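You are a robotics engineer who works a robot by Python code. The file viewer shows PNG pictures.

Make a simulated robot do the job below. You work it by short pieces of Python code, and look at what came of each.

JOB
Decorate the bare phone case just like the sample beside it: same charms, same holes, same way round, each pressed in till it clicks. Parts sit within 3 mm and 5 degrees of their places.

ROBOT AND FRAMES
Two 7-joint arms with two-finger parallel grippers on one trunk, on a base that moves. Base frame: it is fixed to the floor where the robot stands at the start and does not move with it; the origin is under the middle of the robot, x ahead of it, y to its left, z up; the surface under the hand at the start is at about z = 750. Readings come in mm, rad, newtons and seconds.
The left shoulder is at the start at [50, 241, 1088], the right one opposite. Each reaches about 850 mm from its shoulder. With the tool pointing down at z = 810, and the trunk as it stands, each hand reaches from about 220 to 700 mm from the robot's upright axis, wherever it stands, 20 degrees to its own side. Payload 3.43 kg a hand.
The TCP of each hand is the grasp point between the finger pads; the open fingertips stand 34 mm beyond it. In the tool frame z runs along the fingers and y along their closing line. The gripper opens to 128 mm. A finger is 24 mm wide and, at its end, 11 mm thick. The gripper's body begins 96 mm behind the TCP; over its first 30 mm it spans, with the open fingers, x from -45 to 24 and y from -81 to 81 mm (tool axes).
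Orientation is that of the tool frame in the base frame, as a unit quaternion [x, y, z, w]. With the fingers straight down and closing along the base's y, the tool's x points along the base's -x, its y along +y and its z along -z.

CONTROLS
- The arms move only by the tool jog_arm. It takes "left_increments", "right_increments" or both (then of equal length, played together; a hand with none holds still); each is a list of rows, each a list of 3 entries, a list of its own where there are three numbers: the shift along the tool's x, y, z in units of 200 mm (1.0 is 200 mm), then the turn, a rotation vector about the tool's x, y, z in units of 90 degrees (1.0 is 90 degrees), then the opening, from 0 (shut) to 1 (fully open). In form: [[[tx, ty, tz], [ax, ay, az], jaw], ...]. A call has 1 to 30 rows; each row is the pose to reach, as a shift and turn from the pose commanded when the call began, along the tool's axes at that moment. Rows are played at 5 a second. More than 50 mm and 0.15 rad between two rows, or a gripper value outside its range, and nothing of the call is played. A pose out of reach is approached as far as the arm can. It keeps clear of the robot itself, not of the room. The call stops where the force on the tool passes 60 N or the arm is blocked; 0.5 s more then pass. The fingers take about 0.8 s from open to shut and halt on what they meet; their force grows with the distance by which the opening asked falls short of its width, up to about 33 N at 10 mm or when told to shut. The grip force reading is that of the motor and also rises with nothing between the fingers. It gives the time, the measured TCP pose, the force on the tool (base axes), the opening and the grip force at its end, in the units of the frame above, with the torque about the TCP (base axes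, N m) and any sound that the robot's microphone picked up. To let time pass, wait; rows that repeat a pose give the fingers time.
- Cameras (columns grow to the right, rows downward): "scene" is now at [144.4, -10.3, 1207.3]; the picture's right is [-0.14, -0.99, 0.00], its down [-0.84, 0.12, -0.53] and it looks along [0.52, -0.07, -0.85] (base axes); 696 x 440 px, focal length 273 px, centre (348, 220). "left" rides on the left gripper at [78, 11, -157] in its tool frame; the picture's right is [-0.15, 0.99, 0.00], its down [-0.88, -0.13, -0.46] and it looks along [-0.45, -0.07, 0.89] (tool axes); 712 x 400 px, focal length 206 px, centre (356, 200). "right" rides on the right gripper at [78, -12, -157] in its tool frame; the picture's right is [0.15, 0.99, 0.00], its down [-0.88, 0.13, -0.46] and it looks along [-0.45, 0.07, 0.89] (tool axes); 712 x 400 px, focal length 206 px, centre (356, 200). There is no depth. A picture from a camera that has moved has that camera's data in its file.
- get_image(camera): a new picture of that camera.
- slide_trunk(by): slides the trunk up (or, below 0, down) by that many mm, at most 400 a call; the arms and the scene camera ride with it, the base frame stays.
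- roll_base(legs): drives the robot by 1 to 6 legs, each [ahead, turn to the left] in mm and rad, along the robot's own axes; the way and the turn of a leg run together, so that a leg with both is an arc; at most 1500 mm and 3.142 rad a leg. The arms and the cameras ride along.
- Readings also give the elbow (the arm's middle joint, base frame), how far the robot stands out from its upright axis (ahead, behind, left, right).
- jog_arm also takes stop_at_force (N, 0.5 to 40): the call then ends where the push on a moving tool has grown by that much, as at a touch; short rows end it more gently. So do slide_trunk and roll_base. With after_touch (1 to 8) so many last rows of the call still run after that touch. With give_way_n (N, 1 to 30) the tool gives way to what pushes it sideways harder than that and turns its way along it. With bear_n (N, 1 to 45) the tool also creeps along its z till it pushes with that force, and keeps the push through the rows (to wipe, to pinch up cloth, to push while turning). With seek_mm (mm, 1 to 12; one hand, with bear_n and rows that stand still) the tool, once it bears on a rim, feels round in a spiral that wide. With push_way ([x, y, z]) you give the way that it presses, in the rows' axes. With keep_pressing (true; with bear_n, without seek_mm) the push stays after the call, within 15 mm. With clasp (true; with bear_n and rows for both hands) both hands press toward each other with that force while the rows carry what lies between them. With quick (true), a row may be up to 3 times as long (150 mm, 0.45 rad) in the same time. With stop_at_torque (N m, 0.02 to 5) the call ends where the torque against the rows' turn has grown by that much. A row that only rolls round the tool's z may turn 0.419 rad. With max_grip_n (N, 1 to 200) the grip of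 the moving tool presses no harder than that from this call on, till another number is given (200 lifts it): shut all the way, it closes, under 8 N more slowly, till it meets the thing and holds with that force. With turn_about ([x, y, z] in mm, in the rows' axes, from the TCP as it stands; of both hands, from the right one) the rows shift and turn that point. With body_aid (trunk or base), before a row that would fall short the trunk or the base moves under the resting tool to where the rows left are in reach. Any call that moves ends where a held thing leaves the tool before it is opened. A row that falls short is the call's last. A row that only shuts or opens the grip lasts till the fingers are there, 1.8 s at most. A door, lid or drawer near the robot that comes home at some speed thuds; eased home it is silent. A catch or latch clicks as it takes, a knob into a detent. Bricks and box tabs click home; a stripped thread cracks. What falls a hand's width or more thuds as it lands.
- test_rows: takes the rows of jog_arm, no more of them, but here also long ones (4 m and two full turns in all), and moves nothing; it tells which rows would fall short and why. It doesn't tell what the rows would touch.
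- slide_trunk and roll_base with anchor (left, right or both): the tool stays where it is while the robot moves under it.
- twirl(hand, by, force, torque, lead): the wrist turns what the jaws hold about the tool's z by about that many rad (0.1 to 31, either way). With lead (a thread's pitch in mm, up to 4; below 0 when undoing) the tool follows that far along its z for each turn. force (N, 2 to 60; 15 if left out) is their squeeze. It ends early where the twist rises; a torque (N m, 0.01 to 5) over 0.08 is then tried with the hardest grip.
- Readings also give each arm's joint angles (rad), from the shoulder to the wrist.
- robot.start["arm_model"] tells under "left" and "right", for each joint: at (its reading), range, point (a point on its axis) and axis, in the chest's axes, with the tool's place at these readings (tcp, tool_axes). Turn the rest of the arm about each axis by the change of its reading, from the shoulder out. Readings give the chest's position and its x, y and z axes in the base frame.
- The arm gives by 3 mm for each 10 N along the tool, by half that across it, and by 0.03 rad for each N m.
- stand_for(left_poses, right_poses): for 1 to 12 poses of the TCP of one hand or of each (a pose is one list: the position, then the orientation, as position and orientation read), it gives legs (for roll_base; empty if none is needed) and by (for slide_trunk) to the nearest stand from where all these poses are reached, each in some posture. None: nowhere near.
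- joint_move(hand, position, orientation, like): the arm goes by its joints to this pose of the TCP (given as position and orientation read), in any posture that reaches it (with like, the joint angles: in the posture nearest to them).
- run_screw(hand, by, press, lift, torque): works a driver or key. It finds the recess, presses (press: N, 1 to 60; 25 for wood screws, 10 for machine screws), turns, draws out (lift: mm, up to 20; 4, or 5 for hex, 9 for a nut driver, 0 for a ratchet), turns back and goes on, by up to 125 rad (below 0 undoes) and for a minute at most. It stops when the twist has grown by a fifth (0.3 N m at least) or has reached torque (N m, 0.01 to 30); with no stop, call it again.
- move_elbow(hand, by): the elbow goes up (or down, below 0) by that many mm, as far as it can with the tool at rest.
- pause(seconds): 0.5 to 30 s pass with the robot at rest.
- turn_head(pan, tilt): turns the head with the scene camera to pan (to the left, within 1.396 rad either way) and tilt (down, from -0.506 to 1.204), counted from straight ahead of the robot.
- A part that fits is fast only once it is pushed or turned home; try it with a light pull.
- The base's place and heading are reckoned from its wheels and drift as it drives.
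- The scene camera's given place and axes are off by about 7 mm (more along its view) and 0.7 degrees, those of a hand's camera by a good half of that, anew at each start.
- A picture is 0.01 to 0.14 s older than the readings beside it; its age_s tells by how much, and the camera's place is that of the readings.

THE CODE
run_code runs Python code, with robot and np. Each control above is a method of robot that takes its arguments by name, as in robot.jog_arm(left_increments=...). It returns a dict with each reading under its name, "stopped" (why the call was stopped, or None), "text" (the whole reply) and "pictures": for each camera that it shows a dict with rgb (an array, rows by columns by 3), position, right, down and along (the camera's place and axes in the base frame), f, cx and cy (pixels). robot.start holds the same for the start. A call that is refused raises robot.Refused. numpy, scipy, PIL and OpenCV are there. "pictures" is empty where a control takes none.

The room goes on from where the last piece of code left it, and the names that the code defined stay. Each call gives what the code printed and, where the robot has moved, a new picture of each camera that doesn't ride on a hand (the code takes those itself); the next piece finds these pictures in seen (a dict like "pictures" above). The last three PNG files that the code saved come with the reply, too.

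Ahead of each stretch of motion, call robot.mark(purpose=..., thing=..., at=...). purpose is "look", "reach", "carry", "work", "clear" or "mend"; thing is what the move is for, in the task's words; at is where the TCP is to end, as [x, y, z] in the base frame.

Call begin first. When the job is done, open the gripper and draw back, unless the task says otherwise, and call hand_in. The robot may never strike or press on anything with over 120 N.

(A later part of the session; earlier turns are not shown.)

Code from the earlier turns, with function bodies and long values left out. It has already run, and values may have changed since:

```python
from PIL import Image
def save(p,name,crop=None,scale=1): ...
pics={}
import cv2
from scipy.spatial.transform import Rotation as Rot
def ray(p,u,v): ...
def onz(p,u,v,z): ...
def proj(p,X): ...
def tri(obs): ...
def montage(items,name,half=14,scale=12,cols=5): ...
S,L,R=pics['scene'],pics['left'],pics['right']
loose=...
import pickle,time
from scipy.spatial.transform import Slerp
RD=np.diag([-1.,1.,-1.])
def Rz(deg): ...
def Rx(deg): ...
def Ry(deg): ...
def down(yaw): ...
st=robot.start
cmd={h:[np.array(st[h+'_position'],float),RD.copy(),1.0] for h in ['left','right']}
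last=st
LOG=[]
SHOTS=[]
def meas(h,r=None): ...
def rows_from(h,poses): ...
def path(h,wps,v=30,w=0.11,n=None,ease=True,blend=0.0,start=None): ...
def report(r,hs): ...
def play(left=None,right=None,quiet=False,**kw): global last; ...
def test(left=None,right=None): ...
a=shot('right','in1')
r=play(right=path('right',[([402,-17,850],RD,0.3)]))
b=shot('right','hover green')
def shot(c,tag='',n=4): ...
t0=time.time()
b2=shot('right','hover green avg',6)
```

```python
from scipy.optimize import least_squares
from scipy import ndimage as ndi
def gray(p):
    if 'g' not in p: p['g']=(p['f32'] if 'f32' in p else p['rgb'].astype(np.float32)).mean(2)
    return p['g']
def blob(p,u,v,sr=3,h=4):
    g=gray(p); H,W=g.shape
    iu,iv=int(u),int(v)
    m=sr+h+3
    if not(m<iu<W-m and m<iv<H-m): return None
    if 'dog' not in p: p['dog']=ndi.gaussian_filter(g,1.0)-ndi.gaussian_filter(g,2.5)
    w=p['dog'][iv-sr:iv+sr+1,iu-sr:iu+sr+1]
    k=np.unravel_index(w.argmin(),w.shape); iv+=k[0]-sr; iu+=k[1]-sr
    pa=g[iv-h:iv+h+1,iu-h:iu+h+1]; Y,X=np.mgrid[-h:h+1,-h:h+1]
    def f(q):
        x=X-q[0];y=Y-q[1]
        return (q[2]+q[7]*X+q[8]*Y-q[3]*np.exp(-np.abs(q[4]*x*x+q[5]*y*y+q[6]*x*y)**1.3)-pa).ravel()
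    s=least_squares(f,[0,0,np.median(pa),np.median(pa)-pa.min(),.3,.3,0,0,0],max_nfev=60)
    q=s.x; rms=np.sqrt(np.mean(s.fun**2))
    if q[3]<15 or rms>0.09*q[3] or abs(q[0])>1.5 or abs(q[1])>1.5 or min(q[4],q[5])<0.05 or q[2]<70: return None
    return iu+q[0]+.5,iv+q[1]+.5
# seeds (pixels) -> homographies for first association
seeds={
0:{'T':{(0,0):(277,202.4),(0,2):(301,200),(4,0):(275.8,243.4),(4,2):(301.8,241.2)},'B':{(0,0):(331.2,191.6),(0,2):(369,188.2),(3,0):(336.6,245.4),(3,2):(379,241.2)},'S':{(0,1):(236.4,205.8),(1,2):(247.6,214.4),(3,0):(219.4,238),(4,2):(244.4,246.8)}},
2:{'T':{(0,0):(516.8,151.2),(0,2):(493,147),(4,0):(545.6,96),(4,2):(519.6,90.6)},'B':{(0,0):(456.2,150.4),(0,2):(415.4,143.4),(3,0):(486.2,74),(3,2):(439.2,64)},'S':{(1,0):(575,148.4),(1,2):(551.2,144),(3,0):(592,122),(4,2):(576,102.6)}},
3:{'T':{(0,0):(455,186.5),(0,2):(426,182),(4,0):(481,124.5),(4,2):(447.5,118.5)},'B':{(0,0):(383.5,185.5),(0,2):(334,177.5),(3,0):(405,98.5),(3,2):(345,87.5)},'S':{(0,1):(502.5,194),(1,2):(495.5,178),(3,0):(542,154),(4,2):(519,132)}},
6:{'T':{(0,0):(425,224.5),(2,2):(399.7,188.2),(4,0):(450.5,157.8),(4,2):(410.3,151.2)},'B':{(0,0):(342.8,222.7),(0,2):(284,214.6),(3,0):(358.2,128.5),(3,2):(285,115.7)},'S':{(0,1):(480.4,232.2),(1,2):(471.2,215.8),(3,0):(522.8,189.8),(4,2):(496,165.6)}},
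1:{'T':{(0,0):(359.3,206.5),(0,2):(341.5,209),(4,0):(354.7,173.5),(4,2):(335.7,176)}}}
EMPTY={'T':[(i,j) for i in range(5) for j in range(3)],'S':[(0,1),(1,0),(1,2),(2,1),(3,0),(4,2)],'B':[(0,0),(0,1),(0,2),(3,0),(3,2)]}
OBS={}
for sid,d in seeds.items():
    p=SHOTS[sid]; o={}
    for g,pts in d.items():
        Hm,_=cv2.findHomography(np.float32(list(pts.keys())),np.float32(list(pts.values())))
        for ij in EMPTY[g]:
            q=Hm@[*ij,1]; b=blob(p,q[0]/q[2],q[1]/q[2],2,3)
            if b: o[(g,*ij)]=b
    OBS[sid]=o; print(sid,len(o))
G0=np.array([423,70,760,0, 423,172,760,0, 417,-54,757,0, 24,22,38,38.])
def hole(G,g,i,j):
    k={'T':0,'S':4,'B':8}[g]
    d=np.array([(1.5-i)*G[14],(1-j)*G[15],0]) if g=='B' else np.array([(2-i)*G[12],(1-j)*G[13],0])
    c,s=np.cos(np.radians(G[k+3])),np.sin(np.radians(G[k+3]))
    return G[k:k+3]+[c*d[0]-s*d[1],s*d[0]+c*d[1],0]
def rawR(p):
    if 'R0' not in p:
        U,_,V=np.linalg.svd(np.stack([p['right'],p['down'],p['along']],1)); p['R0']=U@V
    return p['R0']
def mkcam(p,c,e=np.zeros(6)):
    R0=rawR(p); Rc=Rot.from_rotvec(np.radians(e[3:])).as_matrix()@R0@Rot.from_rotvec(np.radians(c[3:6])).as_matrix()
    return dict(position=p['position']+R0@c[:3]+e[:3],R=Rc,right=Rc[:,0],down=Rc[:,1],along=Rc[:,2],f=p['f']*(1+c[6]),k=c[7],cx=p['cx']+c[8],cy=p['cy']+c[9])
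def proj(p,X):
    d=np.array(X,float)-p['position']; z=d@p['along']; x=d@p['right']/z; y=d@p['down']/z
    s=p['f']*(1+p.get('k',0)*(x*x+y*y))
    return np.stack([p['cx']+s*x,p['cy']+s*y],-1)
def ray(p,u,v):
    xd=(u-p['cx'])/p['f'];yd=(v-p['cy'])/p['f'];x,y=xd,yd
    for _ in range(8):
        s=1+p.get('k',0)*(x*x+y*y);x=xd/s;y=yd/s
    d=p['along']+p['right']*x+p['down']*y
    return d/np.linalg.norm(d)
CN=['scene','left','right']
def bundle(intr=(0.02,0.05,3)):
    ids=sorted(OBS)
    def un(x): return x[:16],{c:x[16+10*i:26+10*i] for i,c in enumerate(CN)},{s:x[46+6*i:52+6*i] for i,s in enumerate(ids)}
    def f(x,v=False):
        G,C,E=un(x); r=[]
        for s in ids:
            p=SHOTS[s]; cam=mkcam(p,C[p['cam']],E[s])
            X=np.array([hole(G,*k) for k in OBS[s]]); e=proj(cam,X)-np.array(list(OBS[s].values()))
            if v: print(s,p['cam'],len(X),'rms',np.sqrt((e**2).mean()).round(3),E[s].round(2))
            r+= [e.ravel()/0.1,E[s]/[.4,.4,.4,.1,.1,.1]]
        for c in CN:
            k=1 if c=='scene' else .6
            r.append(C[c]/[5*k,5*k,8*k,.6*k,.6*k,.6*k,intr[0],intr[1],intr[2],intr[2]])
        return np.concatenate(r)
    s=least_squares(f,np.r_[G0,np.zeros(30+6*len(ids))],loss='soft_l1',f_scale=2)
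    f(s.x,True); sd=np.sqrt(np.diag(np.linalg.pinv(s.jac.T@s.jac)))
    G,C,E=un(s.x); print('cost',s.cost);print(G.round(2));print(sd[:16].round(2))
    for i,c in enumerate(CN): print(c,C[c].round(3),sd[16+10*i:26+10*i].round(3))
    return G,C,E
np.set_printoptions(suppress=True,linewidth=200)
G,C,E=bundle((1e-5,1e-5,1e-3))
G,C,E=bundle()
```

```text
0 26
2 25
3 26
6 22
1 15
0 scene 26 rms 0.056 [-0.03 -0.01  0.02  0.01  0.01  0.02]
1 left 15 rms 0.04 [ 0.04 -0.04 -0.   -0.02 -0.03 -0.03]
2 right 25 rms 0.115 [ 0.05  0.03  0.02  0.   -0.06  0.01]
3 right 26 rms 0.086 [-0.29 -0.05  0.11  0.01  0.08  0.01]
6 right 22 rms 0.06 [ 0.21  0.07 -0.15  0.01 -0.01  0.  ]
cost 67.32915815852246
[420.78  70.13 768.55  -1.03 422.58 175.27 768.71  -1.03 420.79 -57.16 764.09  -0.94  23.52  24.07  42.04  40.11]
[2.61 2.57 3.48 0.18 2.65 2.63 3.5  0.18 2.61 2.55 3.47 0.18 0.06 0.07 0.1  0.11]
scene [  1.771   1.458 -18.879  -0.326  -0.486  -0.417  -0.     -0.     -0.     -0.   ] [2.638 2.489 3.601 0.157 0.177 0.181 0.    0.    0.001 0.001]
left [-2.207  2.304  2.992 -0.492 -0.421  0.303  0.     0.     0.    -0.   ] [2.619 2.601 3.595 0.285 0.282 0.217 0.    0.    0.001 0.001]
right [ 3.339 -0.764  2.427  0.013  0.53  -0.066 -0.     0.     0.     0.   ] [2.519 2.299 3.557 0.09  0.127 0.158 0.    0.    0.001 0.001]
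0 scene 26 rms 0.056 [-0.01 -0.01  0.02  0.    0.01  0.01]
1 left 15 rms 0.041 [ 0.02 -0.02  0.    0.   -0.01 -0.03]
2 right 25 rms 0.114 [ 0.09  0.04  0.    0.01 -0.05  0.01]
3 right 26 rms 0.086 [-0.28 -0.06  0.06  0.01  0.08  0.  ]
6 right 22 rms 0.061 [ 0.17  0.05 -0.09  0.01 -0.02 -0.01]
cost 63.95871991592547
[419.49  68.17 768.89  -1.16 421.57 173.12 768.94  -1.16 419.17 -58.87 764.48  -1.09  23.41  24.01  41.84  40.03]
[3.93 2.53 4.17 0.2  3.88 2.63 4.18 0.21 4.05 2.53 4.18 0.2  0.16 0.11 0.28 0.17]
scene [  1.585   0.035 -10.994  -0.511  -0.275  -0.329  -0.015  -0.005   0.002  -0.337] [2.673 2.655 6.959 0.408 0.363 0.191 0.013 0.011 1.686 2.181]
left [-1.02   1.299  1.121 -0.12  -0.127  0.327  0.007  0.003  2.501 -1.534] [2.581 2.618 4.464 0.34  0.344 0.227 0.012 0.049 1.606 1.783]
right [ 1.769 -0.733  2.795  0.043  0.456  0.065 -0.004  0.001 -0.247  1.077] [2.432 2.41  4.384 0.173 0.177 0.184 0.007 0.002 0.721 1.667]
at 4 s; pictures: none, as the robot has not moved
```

```python
for p in SHOTS:
    if p['cam']!='scene':
        t,Rm=meas(p['cam'],p['read']); print(p['id'],p['cam'],(Rm.T@(p['position']-t)).round(2),Rot.from_matrix(Rm.T@rawR(p)).as_rotvec(degrees=True).round(2))
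from PIL import ImageDraw
def zoom(p,u,v,half=20,scale=12,gam=1.0,lines=(),pts=(),grid=0,hv=None):
    hv=hv or half
    u0=int(round(u))-half;v0=int(round(v))-hv
    a=p['f32'] if 'f32' in p else p['rgb'].astype(np.float32)
    a=np.pad(a,((300,300),(300,300),(0,0)))[v0+300:v0+300+2*hv,u0+300:u0+300+2*half]
    a=cv2.resize(a,None,fx=scale,fy=scale,interpolation=cv2.INTER_CUBIC)
    im=Image.fromarray((255*np.clip(a/255,0,1)**gam).astype(np.uint8)); d=ImageDraw.Draw(im)
    if grid:
        for x in range(u0,u0+2*half):
            if x%grid==0: d.line([((x-u0)*scale,0),((x-u0)*scale,8)],fill='cyan'); d.text(((x-u0)*scale+2,8),str(x),fill='cyan')
        for y in range(v0,v0+2*hv):
            if y%grid==0: d.line([(0,(y-v0)*scale),(8,(y-v0)*scale)],fill='cyan'); d.text((10,(y-v0)*scale-4),str(y),fill='cyan')
    for ln in lines:
        q=(np.array(ln)-[u0,v0])*scale; d.line([tuple(x) for x in q],fill=(0,255,0),width=1)
    for q in pts:
        x,y=(np.array(q)-[u0,v0])*scale; d.line([(x-4,y),(x+4,y)],fill='cyan');d.line([(x,y-4),(x,y+4)],fill='cyan')
    return im
def tile(ims,name,cols=3):
    w=max(i.width for i in ims);h=max(i.height for i in ims);cols=min(cols,len(ims))
    M=Image.new('RGB',(w*cols,h*((len(ims)+cols-1)//cols)))
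    for k,i in enumerate(ims): M.paste(i,(k%cols*w,k//cols*h))
    M.save(name)
def fingerlines(t,Rm,w,zt=34):
    Ls=[]
    for s in (-1,1):
        y=s*w/2;y2=s*(w/2+11)
        Ls.append([[12,y,-20],[12,y,zt],[-12,y,zt],[-12,y,-20]])
        Ls.append([[12,y,zt],[12,y2,zt],[12,y2,10]])
    return [t+np.array(l)@Rm.T for l in Ls]
ims=[]
for s in (-1,1):
  for sid in (2,3,6):
    p=SHOTS[sid];t,Rm=meas('right',p['read']);w=p['read']['right_gripper_width']
    c=proj(p,t+Rm@[0,s*(w/2+4),28])
    ims.append(zoom(p,*c,gam=.6,grid=5,lines=[proj(p,l) for l in fingerlines(t,Rm,w)]))
tile(ims,'a.png')
s2=shot('scene','hover green avg',8)
t,Rm=meas('right'); cam=mkcam(s2,C['scene'])
tile([zoom(s2,330,200,half=35,scale=14,gam=.7,grid=5,lines=[proj(cam,l) for l in fingerlines(t,Rm,38.3)])],'b.png')
l2=shot('left','hover green avg',8)
save(l2,'c.png',(220,110,440,260),6)
```

```text
1 left [  77.42   10.83 -156.02] [-19.95 -23.08  96.31]
2 right [  76.3   -11.19 -156.52] [-22.18 -19.35  79.9 ]
3 right [  75.98  -10.47 -156.88] [-22.22 -19.36  79.95]
4 right [  76.58  -10.27 -156.48] [-22.22 -19.35  80.  ]
6 right [  76.58  -10.27 -156.48] [-22.22 -19.35  80.  ]
at 4 s; pictures: a.png, b.png, c.png
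```

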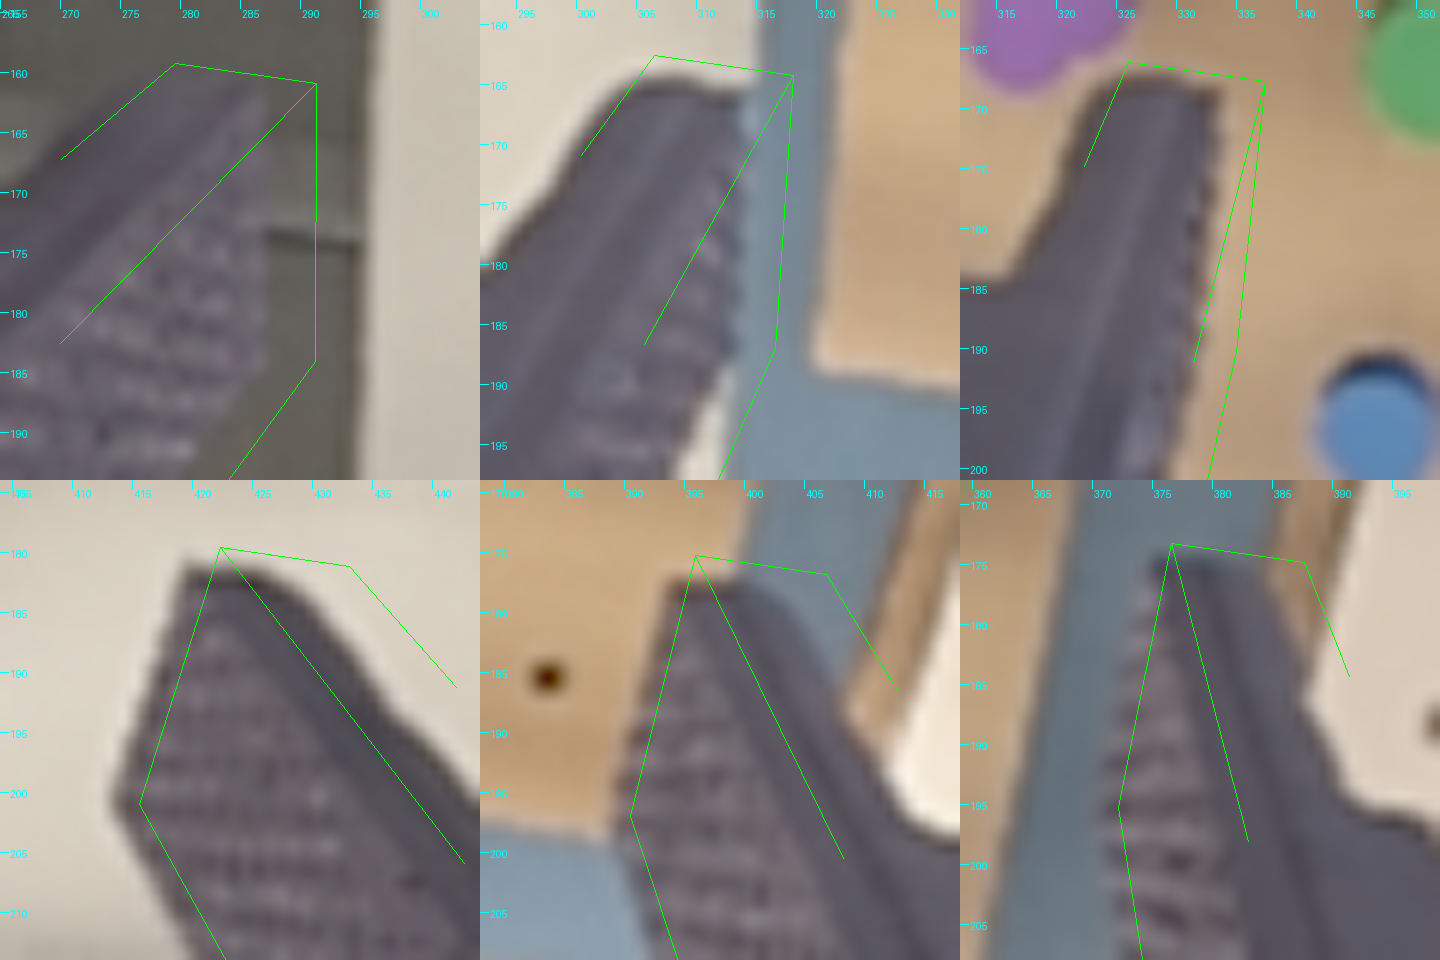

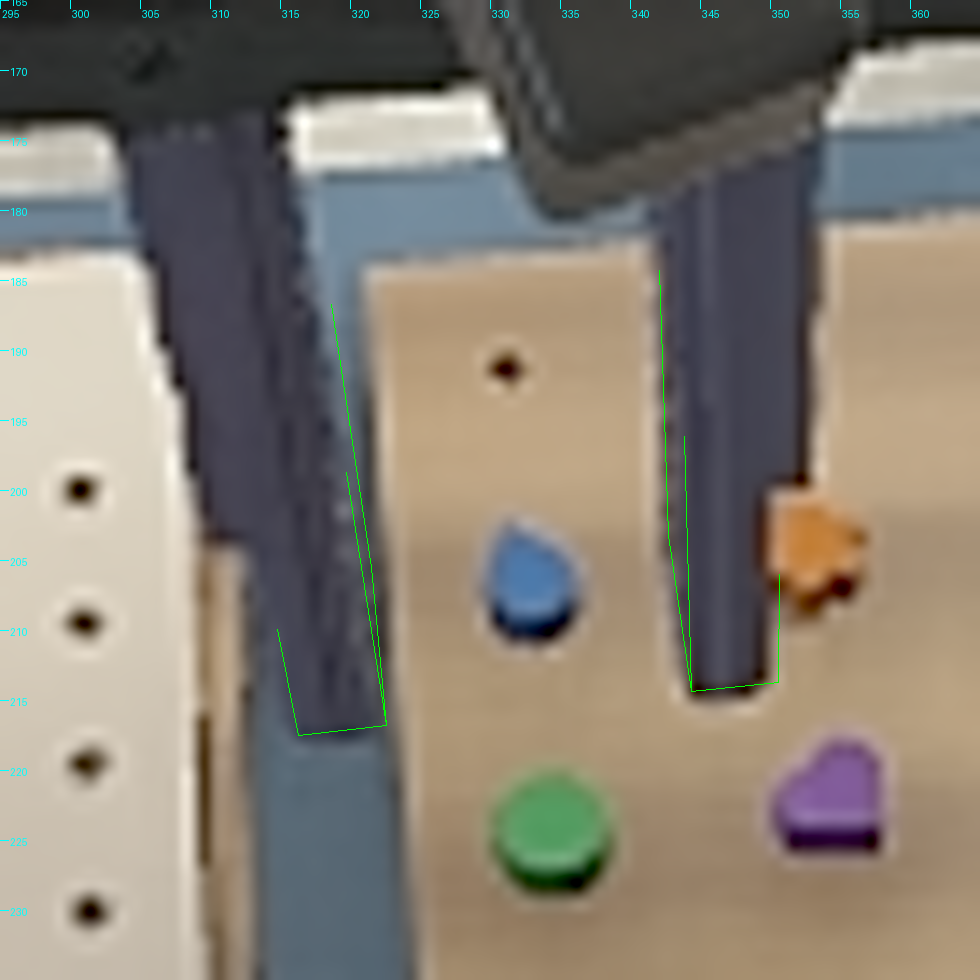

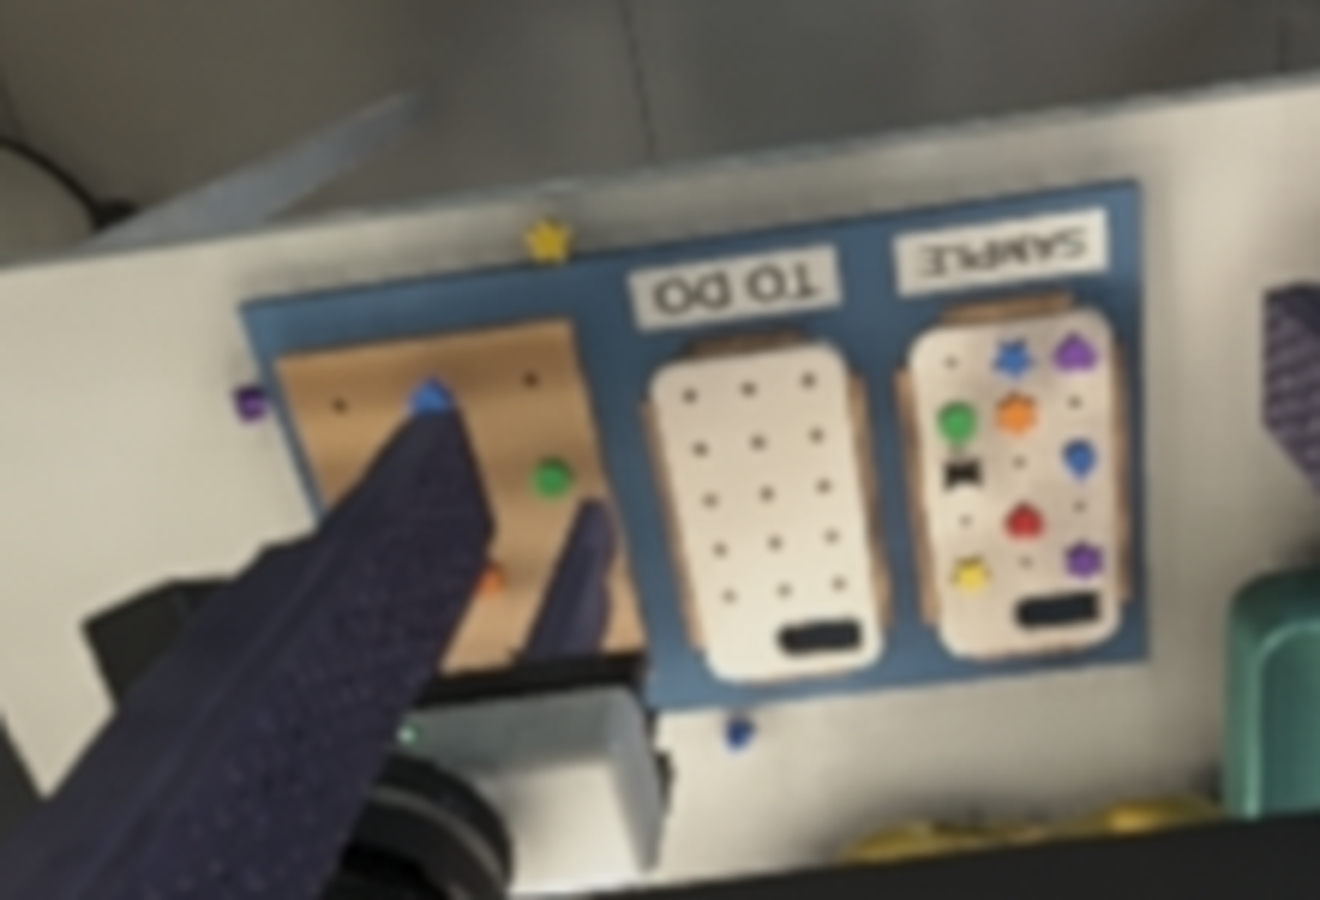

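```python
def mounts():
    M={}
    for h in ('left','right'):
        ts=[];rs=[];seenk=set()
        for p in SHOTS:
            k=tuple(p['position'])
            if p['cam']==h and k not in seenk:
                seenk.add(k);t,Rm=meas(h,p['read']); ts.append(Rm.T@(p['position']-t)); rs.append(Rm.T@rawR(p))
        M[h]=(np.mean(ts,0),Rot.from_matrix(rs).mean().as_matrix())
    return M
MT=mounts()
def toolof(p,e=np.zeros(6)):
    tm,Rm=MT[p['cam']]; Rt=Rot.from_rotvec(np.radians(e[3:])).as_matrix()@rawR(p)@Rm.T
    return p['position']+e[:3]-Rt@tm,Rt
FO=[(2,1,-1,287.2,161.5,.4),(2,-1,-1,287.3,184.2,.6),(2,1,1,419.5,180.9,.3),(2,-1,1,413.0,200.9,.4),(3,1,-1,314.7,165.5,.3),(3,-1,-1,313.2,187.2,1),(3,1,1,393.6,176.9,.3),(3,-1,1,388.7,197.3,.5),(6,1,-1,334.1,168.2,.3),(6,1,1,374.7,173.8,.3)]
XO=[(7,6,1,1,322.3,217.7,.4),(7,6,1,-1,344.2,215.0,.4)]
def cam(p):
    return {**p,**mkcam(p,C[p['cam']],E.get(p['id'],np.zeros(6)))}
def detect(p,sr=2,tol=2.5):
    c=cam(p);o={}
    for g in EMPTY:
        for ij in EMPTY[g]:
            X=hole(G,g,*ij)
            if (X-c['position'])@c['along']<20: continue
            q=proj(c,X); b=blob(p,*q,sr,4 if np.linalg.norm(X-c['position'])<300 else 3)
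            if b and np.linalg.norm(q-b)<tol+1: o[(g,*ij)]=b
    if len(o)>3:
        d=np.array([proj(c,hole(G,*k))-o[k] for k in o]);m=np.median(d,0)
        o={k:o[k] for k,x in zip(o,d) if np.linalg.norm(x-m)<tol*.5}
    if o: OBS[p['id']]=o
    return len(o)
def bundle(verbose=True,ids=None):
    global G,C,E,FP
    ids=sorted(set(ids or OBS)|{f[0] for f in FO}|{f[0] for f in XO}|{f[1] for f in XO})
    def un(x): return x[:16],{c:np.r_[x[16+6*i:22+6*i],0,0,0,0] for i,c in enumerate(CN)},x[34:37],{s:x[37+6*i:43+6*i] for i,s in enumerate(ids)}
    keys=sorted({k for s in ids for k in OBS.get(s,{})})
    def f(x,v=False):
        G,C,FP,E=un(x); r=[];cams={}
        HX={k:hole(G,*k) for k in keys}
        for s in ids:
            p=SHOTS[s]; c=cams[s]=mkcam(p,C[p['cam']],E[s])
            r.append(E[s]/[.35,.35,.35,.08,.08,.08])
            if s not in OBS: continue
            X=np.array([HX[k] for k in OBS[s]]); e=proj(c,X)-np.array(list(OBS[s].values()))
            if v: print(s,p['cam'],p['tag'],len(X),'rms',np.sqrt((e**2).mean()).round(3),E[s].round(2))
            r.append(e.ravel()/0.1)
        for s,s2,sx,sy,u,vv,sg in [(a[0],)+a for a in FO]+XO:
            p=SHOTS[s2];t,Rt=toolof(p,E[s2]);w=p['read'][p['cam']+'_gripper_width']
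            e=proj(cams[s],t+Rt@[sx*(12+FP[0]),sy*(w/2+FP[1]),34+FP[2]])-[u,vv]; r.append(e/sg)
            if v>1: print('  f',s,sx,sy,e.round(2))
        for c in CN:
            k=1 if c=='scene' else .6
            r.append(C[c][:6]/[5*k,5*k,10*k,.6*k,.6*k,.6*k])
        r.append(FP/[.7,.7,.4]); r.append([(G[2]-G[6])/.3,(G[3]-G[7])/.3])
        return np.concatenate(r)
    x0=np.r_[G,np.concatenate([C[c][:6] for c in CN]),0,0,0,np.concatenate([E.get(s,np.zeros(6)) for s in ids])]
    s=least_squares(f,x0,loss='soft_l1',f_scale=2,max_nfev=25)
    f(s.x,verbose); sd=np.sqrt(np.diag(np.linalg.pinv(s.jac.T@s.jac)))
    G,C,FP,E=un(s.x); print('cost',s.cost,'FP',FP.round(2));print(G.round(2));print(sd[:16].round(2))
    for i,c in enumerate(CN): print(c,C[c][:6].round(2),sd[16+6*i:22+6*i].round(2))
print(detect(s2),detect(l2))
bundle(2)
```

```text
25 23
0 scene start 26 rms 0.056 [-0.06  0.03  0.06 -0.01  0.    0.01]
1 left start 15 rms 0.041 [ 0.03 -0.03 -0.03 -0.01 -0.01 -0.02]
2 right start 25 rms 0.115 [ 0.04  0.04  0.07  0.01 -0.05  0.01]
3 right in1 26 rms 0.086 [-0.31 -0.03  0.1   0.01  0.08  0.01]
6 right hover green avg 22 rms 0.061 [ 0.24  0.06 -0.21  0.01 -0.02 -0.  ]
7 scene hover green avg 25 rms 0.051 [ 0.05 -0.05 -0.05  0.01  0.01 -0.  ]
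8 left hover green avg 23 rms 0.046 [ 0.   -0.02  0.05 -0.01 -0.01 -0.01]
  f 2 1 -1 [-0.26 -0.01]
  f 2 -1 -1 [-0.36 -0.39]
  f 2 1 1 [-0.16 -0.4 ]
  f 2 -1 1 [-0.04  0.02]
  f 3 1 -1 [-0.12 -0.04]
  f 3 -1 -1 [0.   0.17]
  f 3 1 1 [ 0.09 -0.08]
  f 3 -1 1 [-0.2  0.3]
  f 6 1 -1 [0.34 0.11]
  f 6 1 1 [-0.04  0.29]
  f 7 1 1 [-0.51 -0.16]
  f 7 1 -1 [-0.23  0.14]
cost 83.78731033033816 FP [-0.53  0.45  0.03]
[420.81  67.68 769.88  -1.06 422.69 172.82 769.95  -1.07 420.73 -59.63 765.52  -0.98  23.53  24.05  42.05  40.1 ]
[0.59 0.5  1.21 0.12 0.72 0.73 1.24 0.13 0.54 0.34 1.2  0.12 0.05 0.06 0.09 0.09]
scene [  4.05   0.41 -19.81  -0.34  -0.48  -0.4 ] [1.06 1.   1.37 0.11 0.12 0.12]
left [-3.8   3.14  1.86 -0.53 -0.53  0.32] [1.53 1.6  1.42 0.18 0.17 0.13]
right [ 1.16 -0.45  0.93  0.02  0.47 -0.05] [0.36 0.38 1.09 0.08 0.1  0.1 ]
at 4 s; pictures: none, as the robot has not moved
```

```python
def rect(c,X0,Rm=np.eye(3),half=12,res=14,gam=0.8):
    n=int(2*half*res); a=(np.arange(n)+.5)/res-half
    U,V=np.meshgrid(a,a)
    P=np.asarray(X0)+(-V[...,None])*Rm[:,0]+(-U[...,None])*Rm[:,1]
    q=(proj(c,P)-.5).astype(np.float32)
    im=cv2.remap(c['f32'] if 'f32' in c else c['rgb'].astype(np.float32),q[...,0],q[...,1],cv2.INTER_CUBIC)
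    im=Image.fromarray((255*np.clip(im/255,0,1)**gam).astype(np.uint8)); d=ImageDraw.Draw(im)
    for x in range(-int(half//5)*5,int(half)+1,5):
        for y in range(-int(half//5)*5,int(half)+1,5):
            d.rectangle([(x+half)*res-1,(y+half)*res-1,(x+half)*res,(y+half)*res],fill='cyan')
    return im
c6=cam(SHOTS[6]);c7=cam(SHOTS[7])
BC={'drop':(1,0),'star':(1,2),'round':(2,0),'heartP':(2,1),'flower':(2,2),'heart':(3,1)}
SC={'pflower':(0,0),'ystar':(0,2),'rheart':(1,1),'drop':(2,0),'bow':(2,2),'oflower':(3,1),'round':(3,2),'pheart':(4,0),'bstar':(4,1)}
ims=[rect(c6,hole(G,'B',*ij)+[0,0,6],Rz(-1),res=12) for ij in BC.values()]+[rect(c6,hole(G,'S',*ij)+[0,0,6],Rz(-1),res=12) for ij in SC.values()]
tile(ims,'a.png',5)
ims=[rect(c7,hole(G,'B',*ij)+[0,0,6],Rz(-1),res=12) for ij in BC.values()]+[rect(c7,hole(G,'S',*ij)+[0,0,6],Rz(-1),res=12) for ij in SC.values()]
tile(ims,'b.png',5)
```

```text
at 4 s; pictures: a.png, b.png
```

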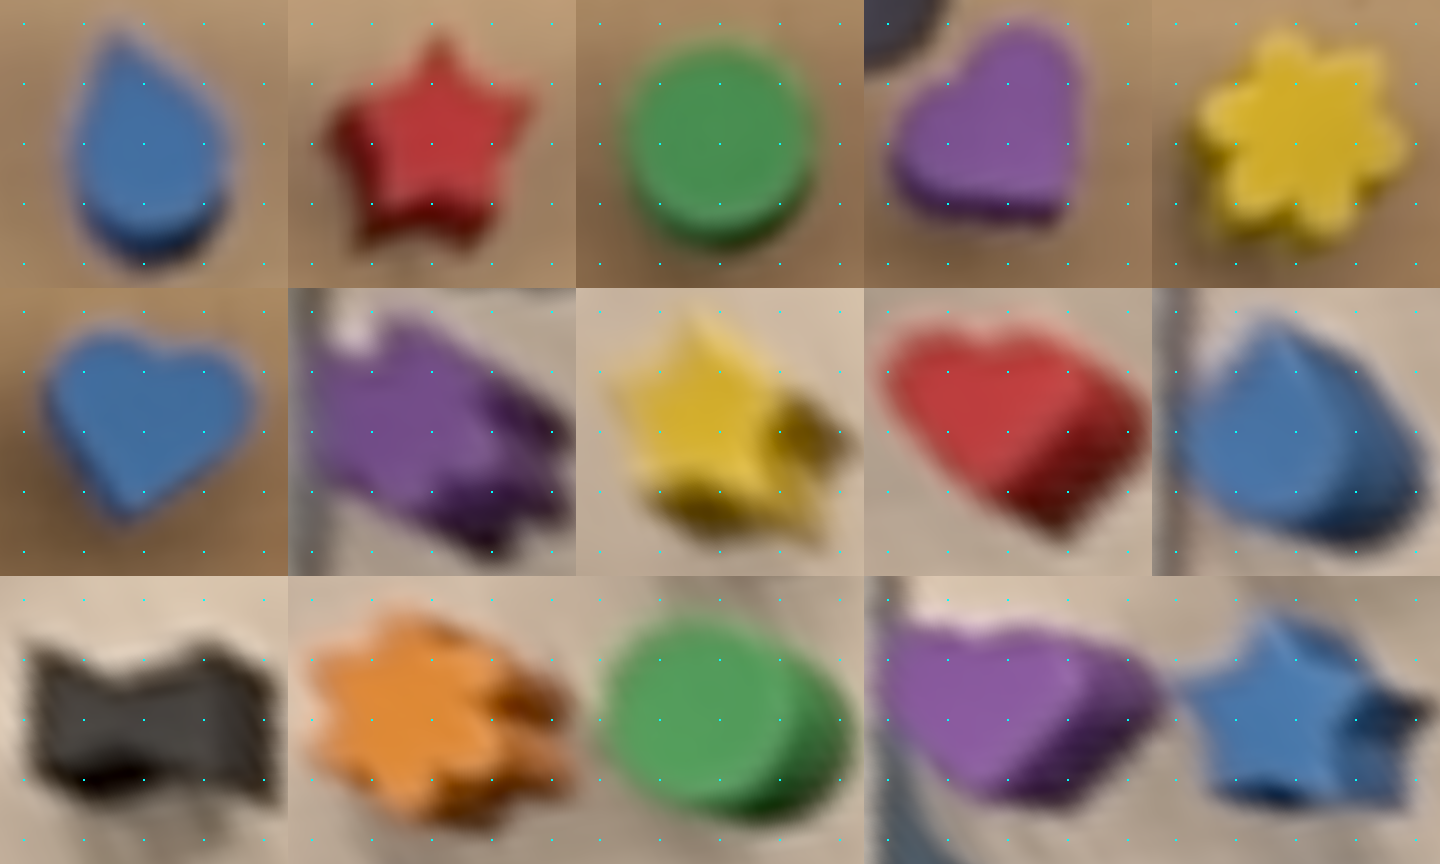

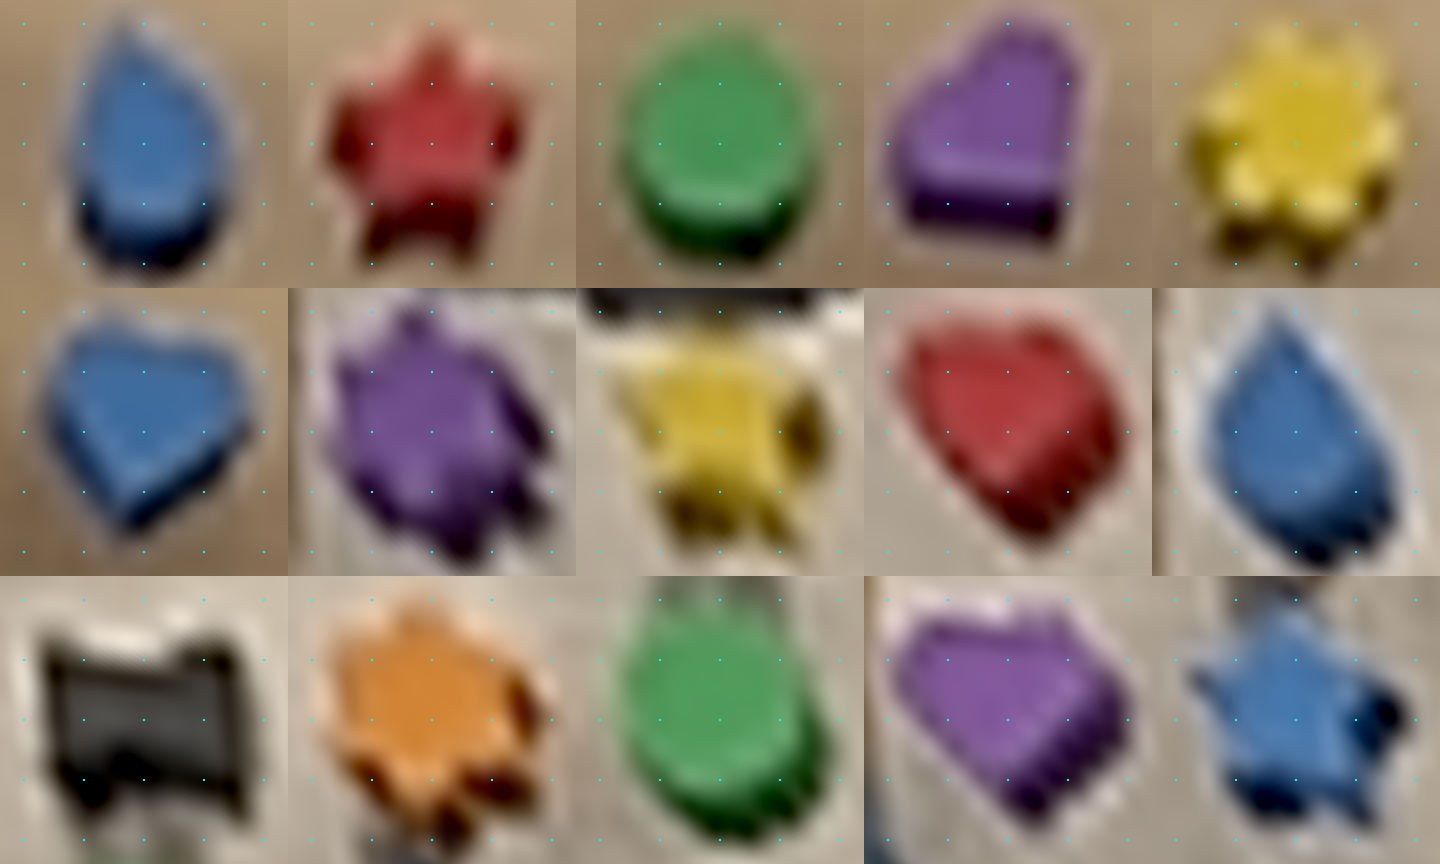

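```python
SH={'round':[7.7],'flower':[8.8,6.2],'star':[9.2,5.0],'heart':[4.7,2.8,4.0,8.5],'drop':[6.5,2.0,9.0],'bow':[5.5,8.0,3.0]}
TH=7.5; STEM=[2.0,7.0]
def outline(kind,q=None):
    q=SH[kind] if q is None else q
    if kind=='round':
        a=np.linspace(0,2*np.pi,24,endpoint=False); return q[0]*np.c_[np.cos(a),np.sin(a)]
    if kind=='flower':
        a=np.linspace(0,2*np.pi,36,endpoint=False); r=q[1]+(q[0]-q[1])*np.abs(np.cos(3*a)); return r[:,None]*np.c_[np.cos(a),np.sin(a)]
    if kind=='star':
        a=np.arange(10)*np.pi/5; r=np.tile(q[:2],5); return r[:,None]*np.c_[np.cos(a),np.sin(a)]
    if kind=='bow':
        return np.array([[q[2],0],[q[0],q[1]],[-q[0],q[1]],[-q[2],0],[-q[0],-q[1]],[q[0],-q[1]]],float)
    if kind=='drop':
        a0=np.arccos(q[0]/(q[1]+q[2])); a=np.linspace(a0,2*np.pi-a0,16)
        return np.r_[[[q[2],0]],np.c_[-q[1]+q[0]*np.cos(a),q[0]*np.sin(a)]]
    if kind=='heart':
        r,cx,cy,t=q; a0=-np.arcsin(min(cy/r,1)); d=np.array([-t-cx,-cy]); a1=np.arctan2(d[1],d[0])%(2*np.pi)-np.arccos(r/np.linalg.norm(d))
        a=np.linspace(a0,a1,11); h=np.c_[cx+r*np.cos(a),cy+r*np.sin(a)]
        return np.r_[h,[[-t,0]],(h*[1,-1])[:0:-1]]
PSF={'right':[.75,.3,1.5],'scene':[.5,.9,1.3],'left':[.95,.0,1.5]}
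SS=8
def faces(O,z0,z1):
    n=len(O); A=np.c_[O,np.full(n,z0)];B=np.c_[O,np.full(n,z1)]
    e=np.roll(O,-1,0)-O; N=np.c_[e[:,1],-e[:,0],np.zeros(n)]; N/=np.linalg.norm(N,axis=1)[:,None]+1e-9
    return np.stack([A,np.roll(A,-1,0),np.roll(B,-1,0),B],1),N,A,B
def polys(c,kind,t,Rm,q=None,th=None,stem=None):
    th=th or TH; cl=Rm.T@(c['position']-t); out=[]
    parts=[(outline(kind,q),0,th,0)]
    if stem is not None:
        s=(outline('round',[stem[0]])[::2],-stem[1],0,1)
        parts=[s]+parts if cl[2]>0 else parts+[s]
    for O,z0,z1,isS in parts:
        Q,N,A,B=faces(O,z0,z1); mid=Q.mean(1); vis=np.where(((cl-mid)*N).sum(1)>0)[0]
        vis=vis[np.argsort(-np.linalg.norm(mid[vis]-cl,axis=1))]; PQ=proj(c,t+Q@Rm.T)
        for i in vis: out.append((PQ[i],[0,1,N[i,0],N[i,1],isS]))
        if cl[2]>z1: out.append((proj(c,t+B@Rm.T),[1,0,0,0,0]))
        if cl[2]<z0: out.append((proj(c,t+A@Rm.T),[1,0,0,0,0]))
    return out
def raster(c,pl,box,psf=None):
    u0,v0,w,h=box; lab=np.zeros((h*SS,w*SS),np.uint8); nb=max(len(b) for _,b in pl); tab=[[0]*nb]
    for k,(P,b) in enumerate(pl):
        cv2.fillPoly(lab,[np.round(((P-[u0,v0])*SS-.5)*16).astype(np.int32)],k+1,shift=4); tab.append(list(b)+[0]*(nb-len(b)))
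    idx=(np.arange(h*SS)[:,None]//SS*w+np.arange(w*SS)[None]//SS)*len(tab)+lab
    Bm=(np.bincount(idx.ravel(),minlength=h*w*len(tab)).reshape(h*w,-1)@np.array(tab,float)/SS**2).reshape(h,w,-1)
    s1,a,s2_=psf if psf is not None else PSF[c['cam']]
    b1=ndi.gaussian_filter(Bm,(s1,s1,0),mode='nearest')
    return b1+a*(b1-ndi.gaussian_filter(b1,(s2_,s2_,0),mode='nearest')),Bm
def window(c,pl,m=2):
    P=np.concatenate([p for p,_ in pl]); lo=np.floor(P.min(0)-m-2).astype(int);hi=np.ceil(P.max(0)+m+2).astype(int)
    box=(lo[0],lo[1],hi[0]-lo[0],hi[1]-lo[1]); _,Bm=raster(c,pl,box)
    return box,ndi.distance_transform_edt(Bm[...,0]+Bm[...,1]<.3)<=m+.3
def resid(c,pl,win,psf=None,img=False):
    box,mask=win; u0,v0,w,h=box; Bm,_=raster(c,pl,box,psf)
    I=(c['f32'] if 'f32' in c else c['rgb'].astype(float))[v0:v0+h,u0:u0+w]
    Y,X=np.mgrid[:h,:w]; X=X/w-.5;Y=Y/h-.5; bg=1-Bm[...,0]-Bm[...,1]-Bm[...,5:].sum(-1)
    A=np.concatenate([Bm,np.stack([bg,bg*X,bg*Y],-1)],-1); Am=A[mask]
    co=np.linalg.solve(Am.T@Am+1e-3*np.eye(Am.shape[1]),Am.T@I[mask])
    if img: return I,np.where(mask[...,None],A@co,I*.5)
    return (Am@co-I[mask]).ravel()
def gn(f,x0,steps,it=10,sc=8):
    x=np.array(x0,float);steps=np.array(steps,float)
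    cost=lambda r:np.sum(2*sc*sc*(np.sqrt(1+(r/sc)**2)-1))
    r=f(x)
    for k in range(it):
        J=np.stack([(f(x+d)-f(x-d))/2 for d in np.diag(steps)],1); w=1/np.sqrt(1+(r/sc)**2)
        Hs=J.T@(J*w[:,None]); dx=-np.linalg.solve(Hs+1e-4*np.trace(Hs)/len(x)*np.eye(len(x)),J.T@(w*r)); dx/=max(1,np.abs(dx).max()/5)
        for a in (1.3,.7,.3):
            r2=f(x+a*dx*steps)
            if cost(r2)<cost(r): x=x+a*dx*steps;r=r2;break
        else: break
        if np.abs(dx).max()<.05: break
    return x,np.sqrt(cost(r)/len(r)),3*np.sqrt(np.diag(np.linalg.pinv(Hs))*cost(r)/len(r))*steps
def cmpimg(c,pl,win,size=220):
    a,b=resid(c,pl,win,img=True); s=size/max(a.shape[:2])
    return Image.fromarray(np.clip(cv2.resize(np.hstack([a,b]).astype(np.float32),None,fx=s,fy=s,interpolation=cv2.INTER_CUBIC),0,255).astype(np.uint8))
c3=cam(SHOTS[3]);c0=cam(SHOTS[0]);c8=cam(SHOTS[8])
t0=time.time()
# round: position, thickness, radius, psf
h0=hole(G,'B',2,0);h1=hole(G,'S',3,2); cs=[c6,c3,c7,c8]
wins=[[window(c,polys(c,'round',h,np.eye(3))) for c in cs] for h in (h0,h1)]
def f(x):
    ps={'right':[x[2],x[3],1.5],'scene':[x[4],x[5],1.3],'left':[x[6],x[7],1.5]}
    return np.concatenate([resid(c,polys(c,'round',h,np.eye(3),[x[0]],x[1]),w,ps[c['cam']]) for h,ws in zip((h0+x[8:11],h1),wins) for c,w in zip(cs,ws)])
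x,e,sd=gn(f,[7.7,7.5,.75,.3,.5,.9,.95,0,0,0,0],[.15,.3,.05,.1,.05,.1,.05,.1,.2,.2,.3]); print(x.round(2),e,sd.round(2),time.time()-t0)
SH['round']=[x[0]];TH=x[1];PSF={'right':[x[2],x[3],1.5],'scene':[x[4],x[5],1.3],'left':[x[6],x[7],1.5]}
ims=[]
for kind,items in {'drop':[((1,0),12,[c6,c3,c7])],'star':[((1,2),-5,[c6,c3,c7])],'heart':[((2,1),40,[c6,c3,c7]),((3,1),-10,[c6,c3,c7])],'flower':[((2,2),15,[c6,c3,c7]),((1,1),-10,[c3,c0])]}.items():
    n=len(SH[kind]); ws=[[window(c,polys(c,kind,hole(G,'B',*ij),Rz(y))) for c in cs] for ij,y,cs in items]
    def pls(x): return [(c,polys(c,kind,hole(G,'B',*ij)+[x[n+3*k],x[n+3*k+1],0],Rz(x[n+3*k+2]),x[:n]),w) for k,(ij,y,cs) in enumerate(items) for c,w in zip(cs,ws[k])]
    x,e,sd=gn(lambda x:np.concatenate([resid(*a) for a in pls(x)]),SH[kind]+sum([[0,0,y] for _,y,_ in items],[]),[.2]*n+[.2,.2,2]*len(items))
    print(kind,x.round(2),round(e,2),sd.round(2)); SH[kind]=list(x[:n]); ims+=[cmpimg(*a) for a in pls(x)]
tile(ims,'a.png',3);print(time.time()-t0)
```

```text
[ 7.41  7.97  0.67  0.16  0.34  0.25  0.93  0.79 -0.4  -0.08  0.68] 7.024649966514829 [0.03 0.13 0.06 0.15 0.14 0.25 0.25 1.78 0.12 0.07 0.27] 0.5727243423461914
drop [ 6.5   1.83  8.11  0.25  0.06 16.57] 5.87 [0.06 0.19 0.2  0.18 0.07 1.18]
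star [ 8.46  4.88  0.09 -0.04 -1.42] 5.69 [0.06 0.08 0.05 0.05 0.41]
heart [  4.74   2.31   3.42   7.65   0.4    0.25  39.03   0.38   0.05 -10.98] 5.39 [0.05 0.09 0.06 0.11 0.08 0.08 0.72 0.1  0.05 0.59]
flower [ 8.77  5.81  0.31 -0.01 17.03  0.54 -0.19 -7.92] 6.5 [0.06 0.08 0.05 0.06 0.47 0.07 0.08 0.66]
2.076352834701538
at 4 s; pictures: a.png
```

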